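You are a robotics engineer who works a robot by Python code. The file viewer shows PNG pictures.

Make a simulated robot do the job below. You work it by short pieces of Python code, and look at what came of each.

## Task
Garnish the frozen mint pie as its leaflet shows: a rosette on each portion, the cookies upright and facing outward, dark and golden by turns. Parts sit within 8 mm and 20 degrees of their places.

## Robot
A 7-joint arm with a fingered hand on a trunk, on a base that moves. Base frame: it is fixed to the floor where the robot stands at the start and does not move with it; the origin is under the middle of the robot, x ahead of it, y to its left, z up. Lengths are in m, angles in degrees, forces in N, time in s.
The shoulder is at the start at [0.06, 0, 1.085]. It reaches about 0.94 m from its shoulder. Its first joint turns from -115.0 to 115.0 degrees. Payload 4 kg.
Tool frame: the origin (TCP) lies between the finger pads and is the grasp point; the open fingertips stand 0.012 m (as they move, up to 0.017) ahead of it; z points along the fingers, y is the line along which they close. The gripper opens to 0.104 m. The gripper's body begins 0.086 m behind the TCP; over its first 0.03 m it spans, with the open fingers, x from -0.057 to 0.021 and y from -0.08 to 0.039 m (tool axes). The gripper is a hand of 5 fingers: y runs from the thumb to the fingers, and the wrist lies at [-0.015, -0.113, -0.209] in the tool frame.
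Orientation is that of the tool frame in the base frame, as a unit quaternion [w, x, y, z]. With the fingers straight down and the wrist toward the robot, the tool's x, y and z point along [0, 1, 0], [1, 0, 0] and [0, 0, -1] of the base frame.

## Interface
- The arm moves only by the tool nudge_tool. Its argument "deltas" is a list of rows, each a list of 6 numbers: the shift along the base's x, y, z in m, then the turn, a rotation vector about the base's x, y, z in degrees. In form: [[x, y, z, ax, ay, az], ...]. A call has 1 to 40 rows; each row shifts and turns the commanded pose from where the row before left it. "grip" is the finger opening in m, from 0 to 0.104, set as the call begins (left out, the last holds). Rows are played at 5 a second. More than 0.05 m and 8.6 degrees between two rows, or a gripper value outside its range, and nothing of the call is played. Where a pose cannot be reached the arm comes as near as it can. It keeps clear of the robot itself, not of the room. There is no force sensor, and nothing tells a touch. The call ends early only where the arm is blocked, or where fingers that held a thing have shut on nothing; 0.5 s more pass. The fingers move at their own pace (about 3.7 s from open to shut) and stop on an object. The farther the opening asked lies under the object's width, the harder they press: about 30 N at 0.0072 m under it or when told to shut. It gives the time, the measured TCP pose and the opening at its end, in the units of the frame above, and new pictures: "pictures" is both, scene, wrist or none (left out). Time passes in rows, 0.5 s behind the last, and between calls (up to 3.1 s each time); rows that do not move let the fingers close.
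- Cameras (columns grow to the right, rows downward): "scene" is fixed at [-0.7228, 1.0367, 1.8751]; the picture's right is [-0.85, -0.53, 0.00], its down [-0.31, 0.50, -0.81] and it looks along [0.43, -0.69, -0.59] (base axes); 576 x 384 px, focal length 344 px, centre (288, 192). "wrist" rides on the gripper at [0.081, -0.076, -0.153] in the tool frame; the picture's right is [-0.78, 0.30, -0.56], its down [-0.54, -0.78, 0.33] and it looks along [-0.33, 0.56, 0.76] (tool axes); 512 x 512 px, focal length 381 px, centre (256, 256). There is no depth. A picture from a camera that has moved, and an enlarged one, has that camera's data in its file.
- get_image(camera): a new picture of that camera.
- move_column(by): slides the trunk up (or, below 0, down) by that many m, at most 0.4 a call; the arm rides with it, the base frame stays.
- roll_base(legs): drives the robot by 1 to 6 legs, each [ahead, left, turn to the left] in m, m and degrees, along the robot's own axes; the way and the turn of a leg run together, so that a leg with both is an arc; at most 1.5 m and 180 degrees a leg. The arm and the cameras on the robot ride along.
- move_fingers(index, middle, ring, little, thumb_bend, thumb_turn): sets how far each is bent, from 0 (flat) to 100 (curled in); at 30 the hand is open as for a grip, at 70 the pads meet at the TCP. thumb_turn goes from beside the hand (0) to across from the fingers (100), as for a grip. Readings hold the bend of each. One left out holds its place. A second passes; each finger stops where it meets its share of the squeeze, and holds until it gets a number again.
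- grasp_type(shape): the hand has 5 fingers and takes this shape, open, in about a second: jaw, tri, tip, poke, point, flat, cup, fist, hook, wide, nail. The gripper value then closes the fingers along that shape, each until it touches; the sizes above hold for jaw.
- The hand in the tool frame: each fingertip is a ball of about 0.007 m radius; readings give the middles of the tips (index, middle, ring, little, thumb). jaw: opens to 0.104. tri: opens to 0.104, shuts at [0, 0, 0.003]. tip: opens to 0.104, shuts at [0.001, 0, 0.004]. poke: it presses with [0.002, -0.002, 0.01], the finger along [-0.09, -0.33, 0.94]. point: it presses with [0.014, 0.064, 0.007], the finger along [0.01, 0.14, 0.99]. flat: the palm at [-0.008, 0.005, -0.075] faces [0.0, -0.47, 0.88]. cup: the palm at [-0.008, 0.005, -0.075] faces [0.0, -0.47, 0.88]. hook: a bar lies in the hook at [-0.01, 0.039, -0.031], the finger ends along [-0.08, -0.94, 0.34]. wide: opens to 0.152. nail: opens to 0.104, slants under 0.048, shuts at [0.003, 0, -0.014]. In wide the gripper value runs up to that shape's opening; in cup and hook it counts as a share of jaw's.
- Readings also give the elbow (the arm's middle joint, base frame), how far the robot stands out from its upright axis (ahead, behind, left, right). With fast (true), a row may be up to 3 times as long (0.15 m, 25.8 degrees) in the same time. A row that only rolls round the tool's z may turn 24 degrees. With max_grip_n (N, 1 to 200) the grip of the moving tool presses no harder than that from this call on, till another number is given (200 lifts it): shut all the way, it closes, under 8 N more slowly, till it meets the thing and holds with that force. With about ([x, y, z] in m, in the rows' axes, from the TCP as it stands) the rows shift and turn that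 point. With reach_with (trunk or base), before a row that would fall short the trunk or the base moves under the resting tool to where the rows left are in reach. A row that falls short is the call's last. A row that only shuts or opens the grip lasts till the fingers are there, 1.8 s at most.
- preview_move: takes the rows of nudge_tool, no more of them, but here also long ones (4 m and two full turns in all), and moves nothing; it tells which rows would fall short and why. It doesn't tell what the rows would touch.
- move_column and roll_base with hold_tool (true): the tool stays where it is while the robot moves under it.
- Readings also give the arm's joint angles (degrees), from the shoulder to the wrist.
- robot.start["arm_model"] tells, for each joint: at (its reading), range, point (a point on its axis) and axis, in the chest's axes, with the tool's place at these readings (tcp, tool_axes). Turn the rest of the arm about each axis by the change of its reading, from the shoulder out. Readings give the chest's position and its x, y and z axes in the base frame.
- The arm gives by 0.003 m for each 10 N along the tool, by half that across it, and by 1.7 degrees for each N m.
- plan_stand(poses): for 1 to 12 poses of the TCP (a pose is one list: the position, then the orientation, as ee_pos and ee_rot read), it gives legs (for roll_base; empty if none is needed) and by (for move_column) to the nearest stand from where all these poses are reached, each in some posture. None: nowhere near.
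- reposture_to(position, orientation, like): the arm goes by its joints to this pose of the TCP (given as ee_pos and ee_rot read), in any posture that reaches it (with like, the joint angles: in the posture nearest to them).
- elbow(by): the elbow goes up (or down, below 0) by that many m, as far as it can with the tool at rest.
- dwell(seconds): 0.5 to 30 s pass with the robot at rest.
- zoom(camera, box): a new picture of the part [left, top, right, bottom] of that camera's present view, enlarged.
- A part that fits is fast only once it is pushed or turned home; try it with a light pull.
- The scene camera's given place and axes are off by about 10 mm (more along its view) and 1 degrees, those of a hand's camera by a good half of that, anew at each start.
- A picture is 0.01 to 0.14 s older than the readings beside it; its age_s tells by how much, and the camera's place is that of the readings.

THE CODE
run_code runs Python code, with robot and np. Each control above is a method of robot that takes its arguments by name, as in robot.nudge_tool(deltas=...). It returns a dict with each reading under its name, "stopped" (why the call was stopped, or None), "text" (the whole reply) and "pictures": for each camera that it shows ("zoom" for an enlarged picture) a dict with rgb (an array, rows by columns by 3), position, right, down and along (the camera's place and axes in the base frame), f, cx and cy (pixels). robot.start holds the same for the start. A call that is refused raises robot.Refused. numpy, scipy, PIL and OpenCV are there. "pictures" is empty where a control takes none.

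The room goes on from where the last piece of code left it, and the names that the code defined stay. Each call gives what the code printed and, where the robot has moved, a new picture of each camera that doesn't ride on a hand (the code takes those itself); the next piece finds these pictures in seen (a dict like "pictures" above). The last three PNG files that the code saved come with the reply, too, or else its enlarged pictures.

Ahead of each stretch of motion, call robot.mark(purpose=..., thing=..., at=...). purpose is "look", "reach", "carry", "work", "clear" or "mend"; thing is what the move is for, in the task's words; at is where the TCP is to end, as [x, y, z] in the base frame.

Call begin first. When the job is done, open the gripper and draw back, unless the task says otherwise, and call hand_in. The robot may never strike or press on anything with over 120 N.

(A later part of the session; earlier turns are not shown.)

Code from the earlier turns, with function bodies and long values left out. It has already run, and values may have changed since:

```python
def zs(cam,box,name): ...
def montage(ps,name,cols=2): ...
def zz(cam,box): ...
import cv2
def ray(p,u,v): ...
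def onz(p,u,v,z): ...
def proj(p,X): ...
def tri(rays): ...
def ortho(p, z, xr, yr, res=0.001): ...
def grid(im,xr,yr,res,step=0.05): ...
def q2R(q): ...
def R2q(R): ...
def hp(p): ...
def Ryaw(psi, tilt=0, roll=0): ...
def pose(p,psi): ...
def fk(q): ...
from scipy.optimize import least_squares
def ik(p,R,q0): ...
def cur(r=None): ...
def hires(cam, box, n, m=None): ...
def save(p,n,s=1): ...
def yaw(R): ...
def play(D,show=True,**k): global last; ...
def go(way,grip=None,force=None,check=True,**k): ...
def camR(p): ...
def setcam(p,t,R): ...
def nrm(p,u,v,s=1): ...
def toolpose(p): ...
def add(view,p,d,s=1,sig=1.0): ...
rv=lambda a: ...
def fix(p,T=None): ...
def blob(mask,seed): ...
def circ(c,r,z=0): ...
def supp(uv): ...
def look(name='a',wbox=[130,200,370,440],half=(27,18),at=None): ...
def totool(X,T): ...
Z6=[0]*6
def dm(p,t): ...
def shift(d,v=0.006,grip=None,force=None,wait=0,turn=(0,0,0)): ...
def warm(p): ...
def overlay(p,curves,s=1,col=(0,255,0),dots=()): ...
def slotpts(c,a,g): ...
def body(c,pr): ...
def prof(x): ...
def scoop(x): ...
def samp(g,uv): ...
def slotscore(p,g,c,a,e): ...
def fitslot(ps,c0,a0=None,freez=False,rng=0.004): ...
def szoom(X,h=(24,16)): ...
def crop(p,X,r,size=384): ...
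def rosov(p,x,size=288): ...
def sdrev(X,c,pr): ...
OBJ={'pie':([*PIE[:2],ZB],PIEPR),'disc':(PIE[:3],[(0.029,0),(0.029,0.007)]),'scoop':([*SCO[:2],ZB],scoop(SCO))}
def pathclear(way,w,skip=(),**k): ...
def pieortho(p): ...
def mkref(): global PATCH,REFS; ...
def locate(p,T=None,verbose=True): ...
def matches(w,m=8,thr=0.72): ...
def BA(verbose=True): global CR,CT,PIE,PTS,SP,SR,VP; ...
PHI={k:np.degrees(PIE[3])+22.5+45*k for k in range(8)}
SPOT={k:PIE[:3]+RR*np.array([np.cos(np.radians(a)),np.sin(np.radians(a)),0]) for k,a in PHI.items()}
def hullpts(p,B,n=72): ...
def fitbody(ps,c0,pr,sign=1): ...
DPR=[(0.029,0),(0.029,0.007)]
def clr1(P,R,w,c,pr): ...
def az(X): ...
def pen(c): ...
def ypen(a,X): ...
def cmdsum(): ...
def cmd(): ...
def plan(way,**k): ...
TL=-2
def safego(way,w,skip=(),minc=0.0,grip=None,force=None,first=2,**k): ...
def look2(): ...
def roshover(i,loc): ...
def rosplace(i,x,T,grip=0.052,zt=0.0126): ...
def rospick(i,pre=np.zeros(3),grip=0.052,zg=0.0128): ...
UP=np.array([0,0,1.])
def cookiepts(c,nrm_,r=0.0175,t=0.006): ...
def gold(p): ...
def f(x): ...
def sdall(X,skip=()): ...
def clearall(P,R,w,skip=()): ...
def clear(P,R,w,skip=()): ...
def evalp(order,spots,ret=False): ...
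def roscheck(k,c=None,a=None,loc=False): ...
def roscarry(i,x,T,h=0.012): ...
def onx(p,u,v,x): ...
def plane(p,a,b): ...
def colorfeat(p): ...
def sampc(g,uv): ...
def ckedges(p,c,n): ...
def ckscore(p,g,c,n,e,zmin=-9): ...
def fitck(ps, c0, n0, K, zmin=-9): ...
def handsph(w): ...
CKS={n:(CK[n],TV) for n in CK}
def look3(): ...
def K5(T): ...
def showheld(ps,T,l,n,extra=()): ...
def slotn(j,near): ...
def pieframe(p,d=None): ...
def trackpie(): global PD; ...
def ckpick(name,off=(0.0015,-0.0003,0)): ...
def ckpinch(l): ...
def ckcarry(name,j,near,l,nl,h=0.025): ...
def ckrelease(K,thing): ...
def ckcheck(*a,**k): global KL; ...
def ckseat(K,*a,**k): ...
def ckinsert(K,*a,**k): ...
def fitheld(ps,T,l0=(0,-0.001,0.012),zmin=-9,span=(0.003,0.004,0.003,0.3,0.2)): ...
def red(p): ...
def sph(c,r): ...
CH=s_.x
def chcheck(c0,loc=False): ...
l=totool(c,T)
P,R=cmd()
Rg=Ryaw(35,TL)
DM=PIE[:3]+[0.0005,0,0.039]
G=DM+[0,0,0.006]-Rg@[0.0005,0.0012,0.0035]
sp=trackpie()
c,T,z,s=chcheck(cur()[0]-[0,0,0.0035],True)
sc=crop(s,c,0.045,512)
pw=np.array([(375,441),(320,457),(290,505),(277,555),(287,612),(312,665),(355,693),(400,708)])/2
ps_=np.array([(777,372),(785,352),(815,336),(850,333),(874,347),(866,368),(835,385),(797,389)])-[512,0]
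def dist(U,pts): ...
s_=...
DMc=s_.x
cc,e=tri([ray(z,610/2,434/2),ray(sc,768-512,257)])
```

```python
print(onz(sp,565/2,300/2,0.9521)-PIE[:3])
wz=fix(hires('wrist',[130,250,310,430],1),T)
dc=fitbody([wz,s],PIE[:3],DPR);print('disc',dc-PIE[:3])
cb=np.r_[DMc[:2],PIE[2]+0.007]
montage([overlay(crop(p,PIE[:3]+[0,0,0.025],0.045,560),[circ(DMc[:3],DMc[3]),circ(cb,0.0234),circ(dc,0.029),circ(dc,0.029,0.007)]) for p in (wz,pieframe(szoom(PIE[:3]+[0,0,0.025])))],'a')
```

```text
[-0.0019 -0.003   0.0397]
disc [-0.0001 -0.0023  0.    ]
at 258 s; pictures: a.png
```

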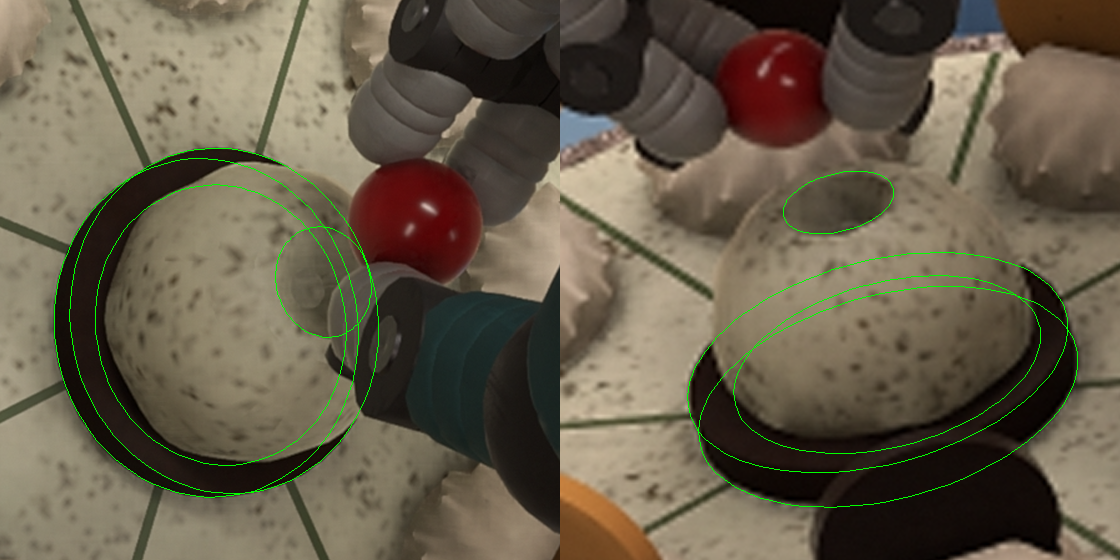

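```python
d=DMc[:3]+[0,0,0.006]-cc;print(d)
play([np.r_[d[:2]*a,d[2]*b,0,0,0] for a,b in ((0.45,0.25),(0.4,0.3),(0.15,0.23),(0,0.14),(0,0.08))])
c,T,z,s=chcheck(DMc[:3]+[0,0,0.006],True);print(c-DMc[:3],T[0]+T[1]@[0.0004,0.0018,0.0046]-DMc[:3])
```

```text
[-0.0033 -0.0024 -0.0169]
t 259.1 P [0.4818 0.3531 0.9629] yaw 35.0 z-axis [ 0.029   0.0254 -0.9993] w 0.0121 stop None q [55.5, 31.0, 56.6, 115.0, -36.4, 12.5, 4.3]
   tips [[0.0077, 0.0142, 0.0039], [-0.0093, 0.0142, 0.0042], [-0.025, -0.0056, -0.062], [-0.0367, -0.0071, -0.067], [-0.0005, -0.0137, 0.0027]] [64.0, 65.0, 99.0, 100.0, 66.0, 100.0]
locate n 101 dP [-0.0004 -0.0011  0.0003] dR [ 0.01 -0.01  0.18] res 0.12
cherry [0.4834 0.3534 0.9587] in tool [0.0004 0.0019 0.0045] T [0.4819 0.3519 0.9631] T-cmd [-0.0003  0.0007 -0.0009]
[-0.0005  0.0013  0.0066] [-0.0006  0.0012  0.0065]
at 259 s; pictures: scene, a.png
```

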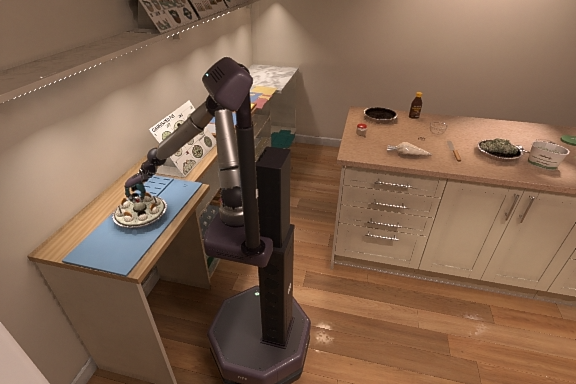

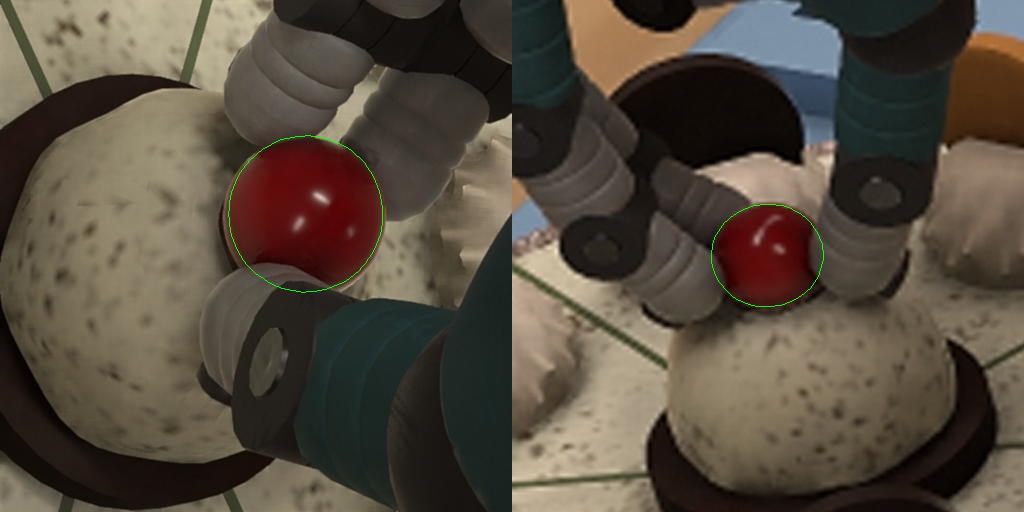

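```python
robot.mark(purpose='clear',thing='cherry',at=[0.46,0.36,1.1])
play([Z6],grip=0.028)
c,T,z,s=chcheck(DMc[:3]+[0,0,0.005],True);print(c-DMc[:3],c-PIE[:3])
```

```text
t 260.6 P [0.4826 0.3529 0.9618] yaw 35.0 z-axis [ 0.0272  0.0219 -0.9994] w 0.0274 stop None q [55.4, 31.0, 56.5, 115.0, -36.4, 12.5, 4.3]
   tips [[0.009, 0.0207, 0.0041], [-0.0093, 0.021, 0.0048], [-0.0259, -0.0061, -0.0575], [-0.0373, -0.0075, -0.0618], [-0.0006, -0.0219, 0.0023]] [59.0, 59.0, 96.0, 97.0, 60.0, 100.0]
locate n 104 dP [-0.0009 -0.001   0.0006] dR [ 0.02 -0.01  0.18] res 0.15
cherry [0.4841 0.3527 0.9559] in tool [-0.0007  0.0023  0.0067] T [0.4817 0.3518 0.9625] T-cmd [-0.0005  0.0007 -0.0015]
[0.0003 0.0006 0.0038] [-0.0017 -0.002   0.0435]
at 261 s; pictures: scene, a.png
```

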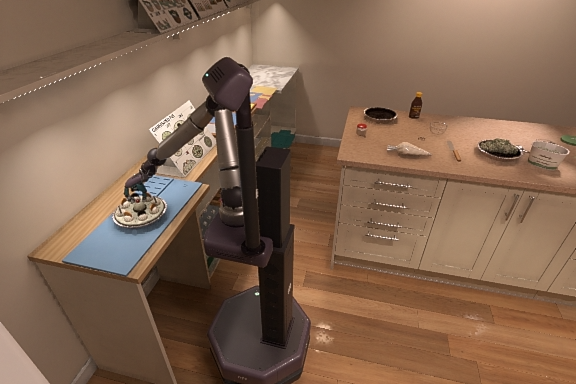

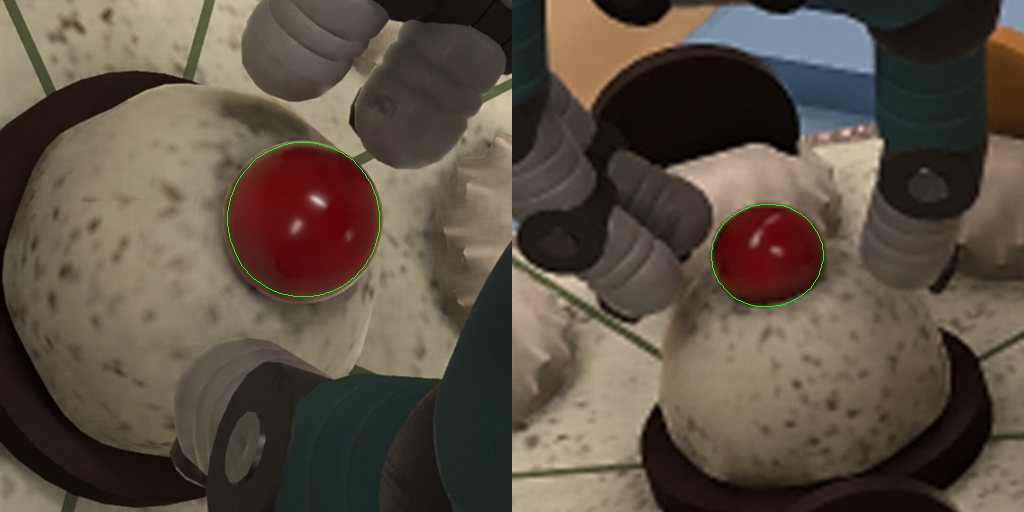

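```python
P,R=cmd();robot.mark(purpose='clear',thing='garnished pie',at=[0.435,0.315,1.12])
safego([(P+[0.0008,0.0008,0.012],R,0.012),(P+[0,0,0.045],R,0.022),((0.435,0.315,1.12),Ryaw(25))],0.028,grip=0.104,first=0)
WF=hires('wrist',[0,0,512,512],2);sp=trackpie();TF=locate(WF)
u,v=proj(fix(WF,TF),PIE[:3]+[0,0,0.015])/2;u=int(np.clip(u,125,387));v=int(np.clip(v,125,387))
wf=fix(hires('wrist',[u-124,v-124,u+124,v+124],2),TF);cur_=[]
for j in range(8):
    s=pieframe(szoom(SPOT[j]+[0,0,0.02]));c0,n0=CKS['c%d'%j];su=np.cross(UP,n0)
    c,n,q=fitck([wf,s],c0,n0,np.vstack([np.c_[np.eye(3)*0.001,np.zeros((3,3))],np.r_[0,0,0,su*0.04],[0,0,0,0,0,0.04]]),PIE[2]+0.019)
    print(j,'off mm',((c-SPOT[j])*1000).round(1),'facing %.1f lean %.1f'%((np.degrees(np.arctan2(n[1],n[0]))-PHI[j]+90)%180-90,np.degrees(n[2])),round(q,2))
    cur_+=[circ(SPOT[j],0.0215,0.0077)]
save(overlay(wf,cur_+[circ(PIE[:3],0.029,0.007)]),'a');save(sp,'b',2)
p=zz('scene',[55,90,250,285]);save(p,'c',2)
```

```text
rows 8 min clear (0.0087, 'scoop', 0) every row is in reach
t 263.3 P [0.4333 0.3169 1.12  ] yaw 25.0 z-axis [ 0.0015  0.0061 -1.    ] w 0.0985 stop None q [103.3, 21.0, 107.8, 111.4, -23.4, 39.0, 4.8]
   tips [[0.0087, 0.058, 0.0036], [-0.0094, 0.0594, 0.004], [-0.025, -0.0071, -0.0545], [-0.0359, -0.0083, -0.0618], [0.0003, -0.0592, 0.002]] [30.0, 30.0, 95.0, 96.0, 34.0, 97.0]
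pie moved [0.0002 0.0009] -0.18 82
locate n 156 dP [ 0.0001 -0.0015 -0.0005] dR [-0.    0.01  0.24] res 0.08
0 off mm [ 0.9 -1.3 25. ] facing 0.6 lean 0.4 0.37
1 off mm [ 2.9  1.3 23.9] facing 0.4 lean 1.2 0.41
2 off mm [ 0.5  0.4 24.3] facing 1.5 lean 0.2 0.43
3 off mm [ 1.  -0.2 24.7] facing 2.1 lean 1.5 0.47
4 off mm [ 0.1  0.7 25. ] facing -0.2 lean -0.0 0.5
5 off mm [ 1.4  0.4 25. ] facing 1.6 lean -0.3 0.39
6 off mm [ 0.   0.7 25. ] facing -2.8 lean 0.2 0.47
7 off mm [ 0.8  0.4 24.1] facing 1.7 lean -0.4 0.5
at 263 s; pictures: scene, a.png, b.png, c.png
```

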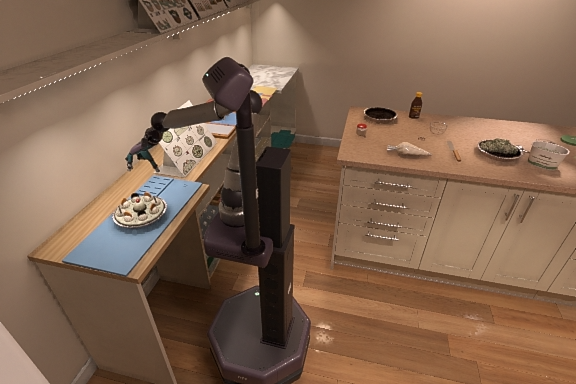

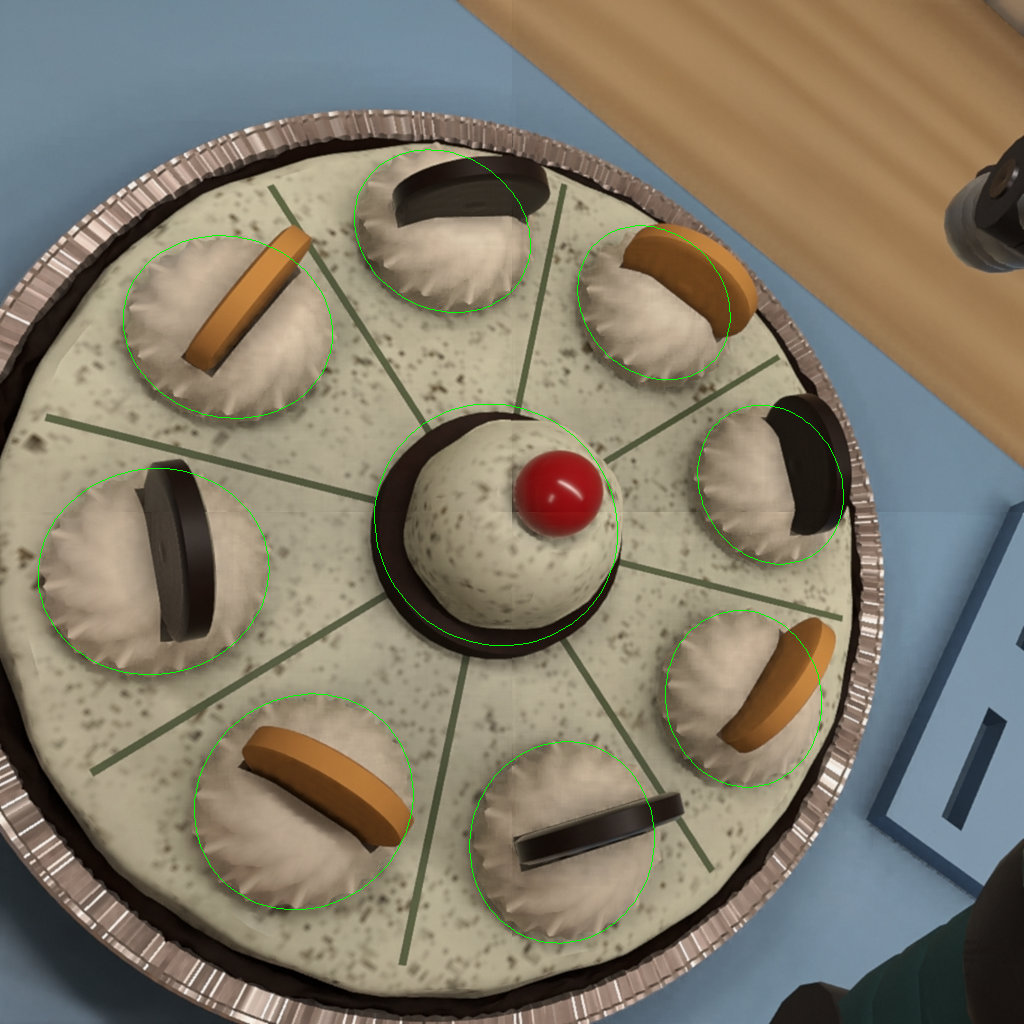

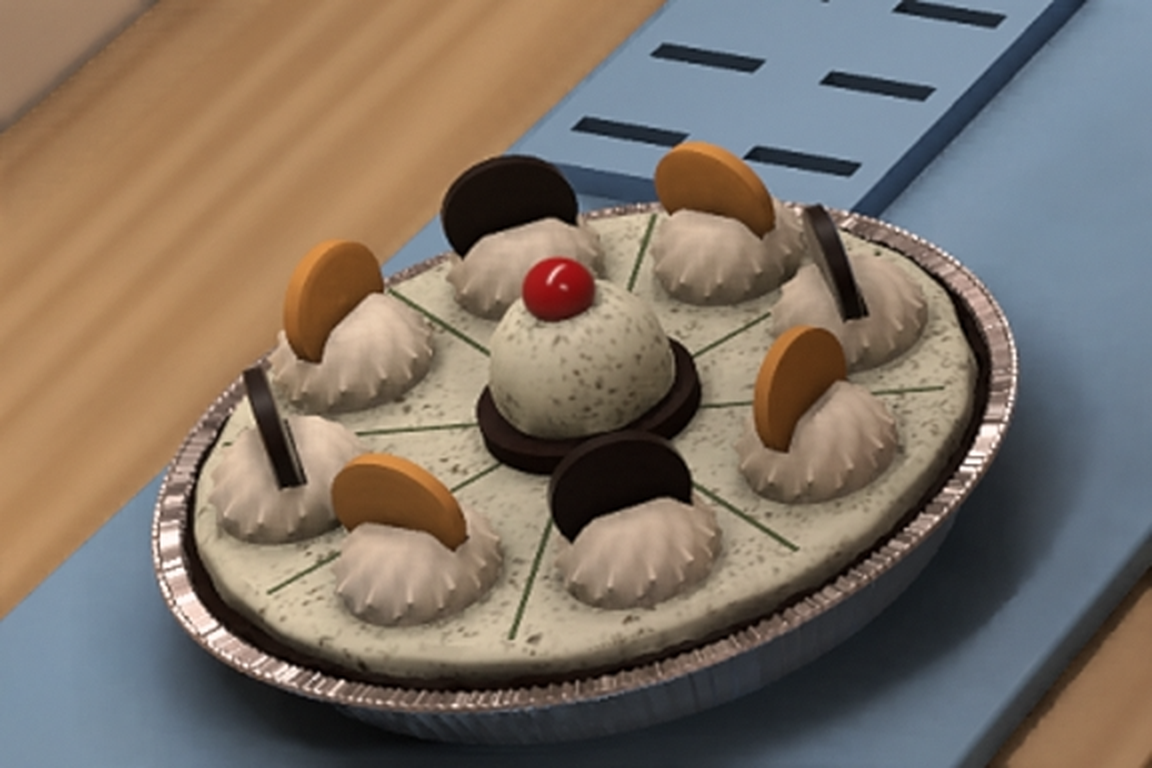

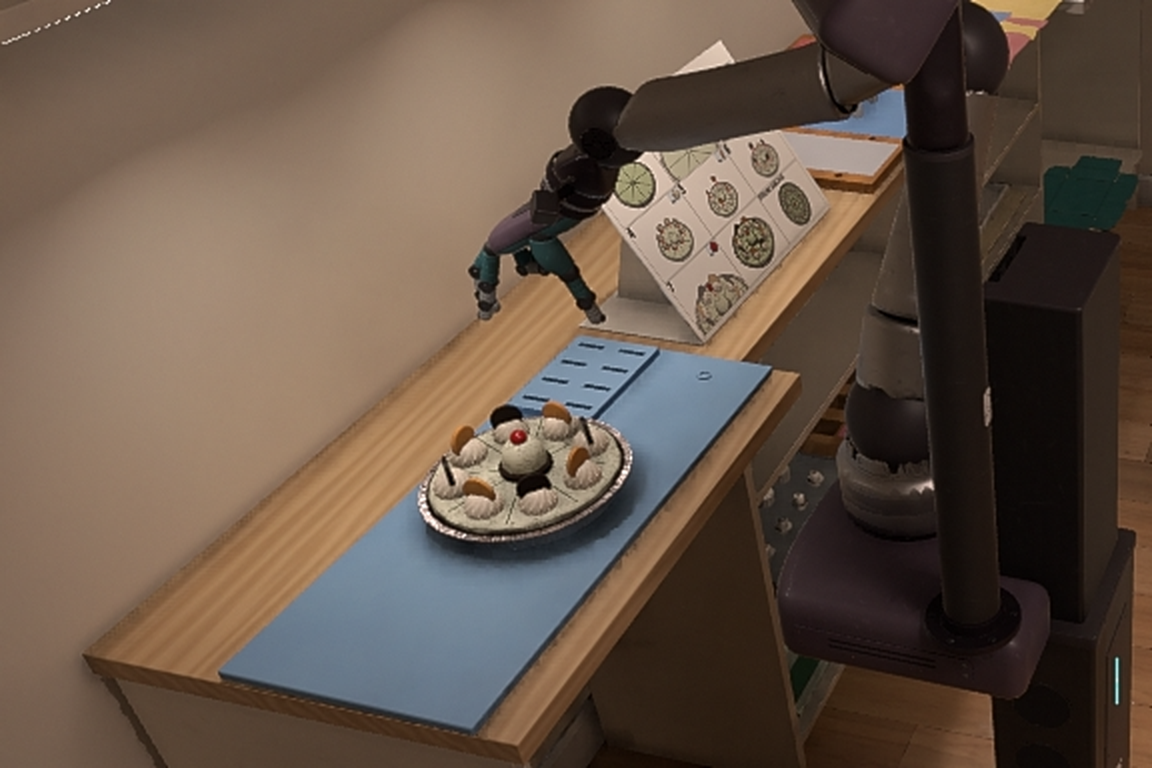

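Request:
hand_in()

```text
Handed in.
```

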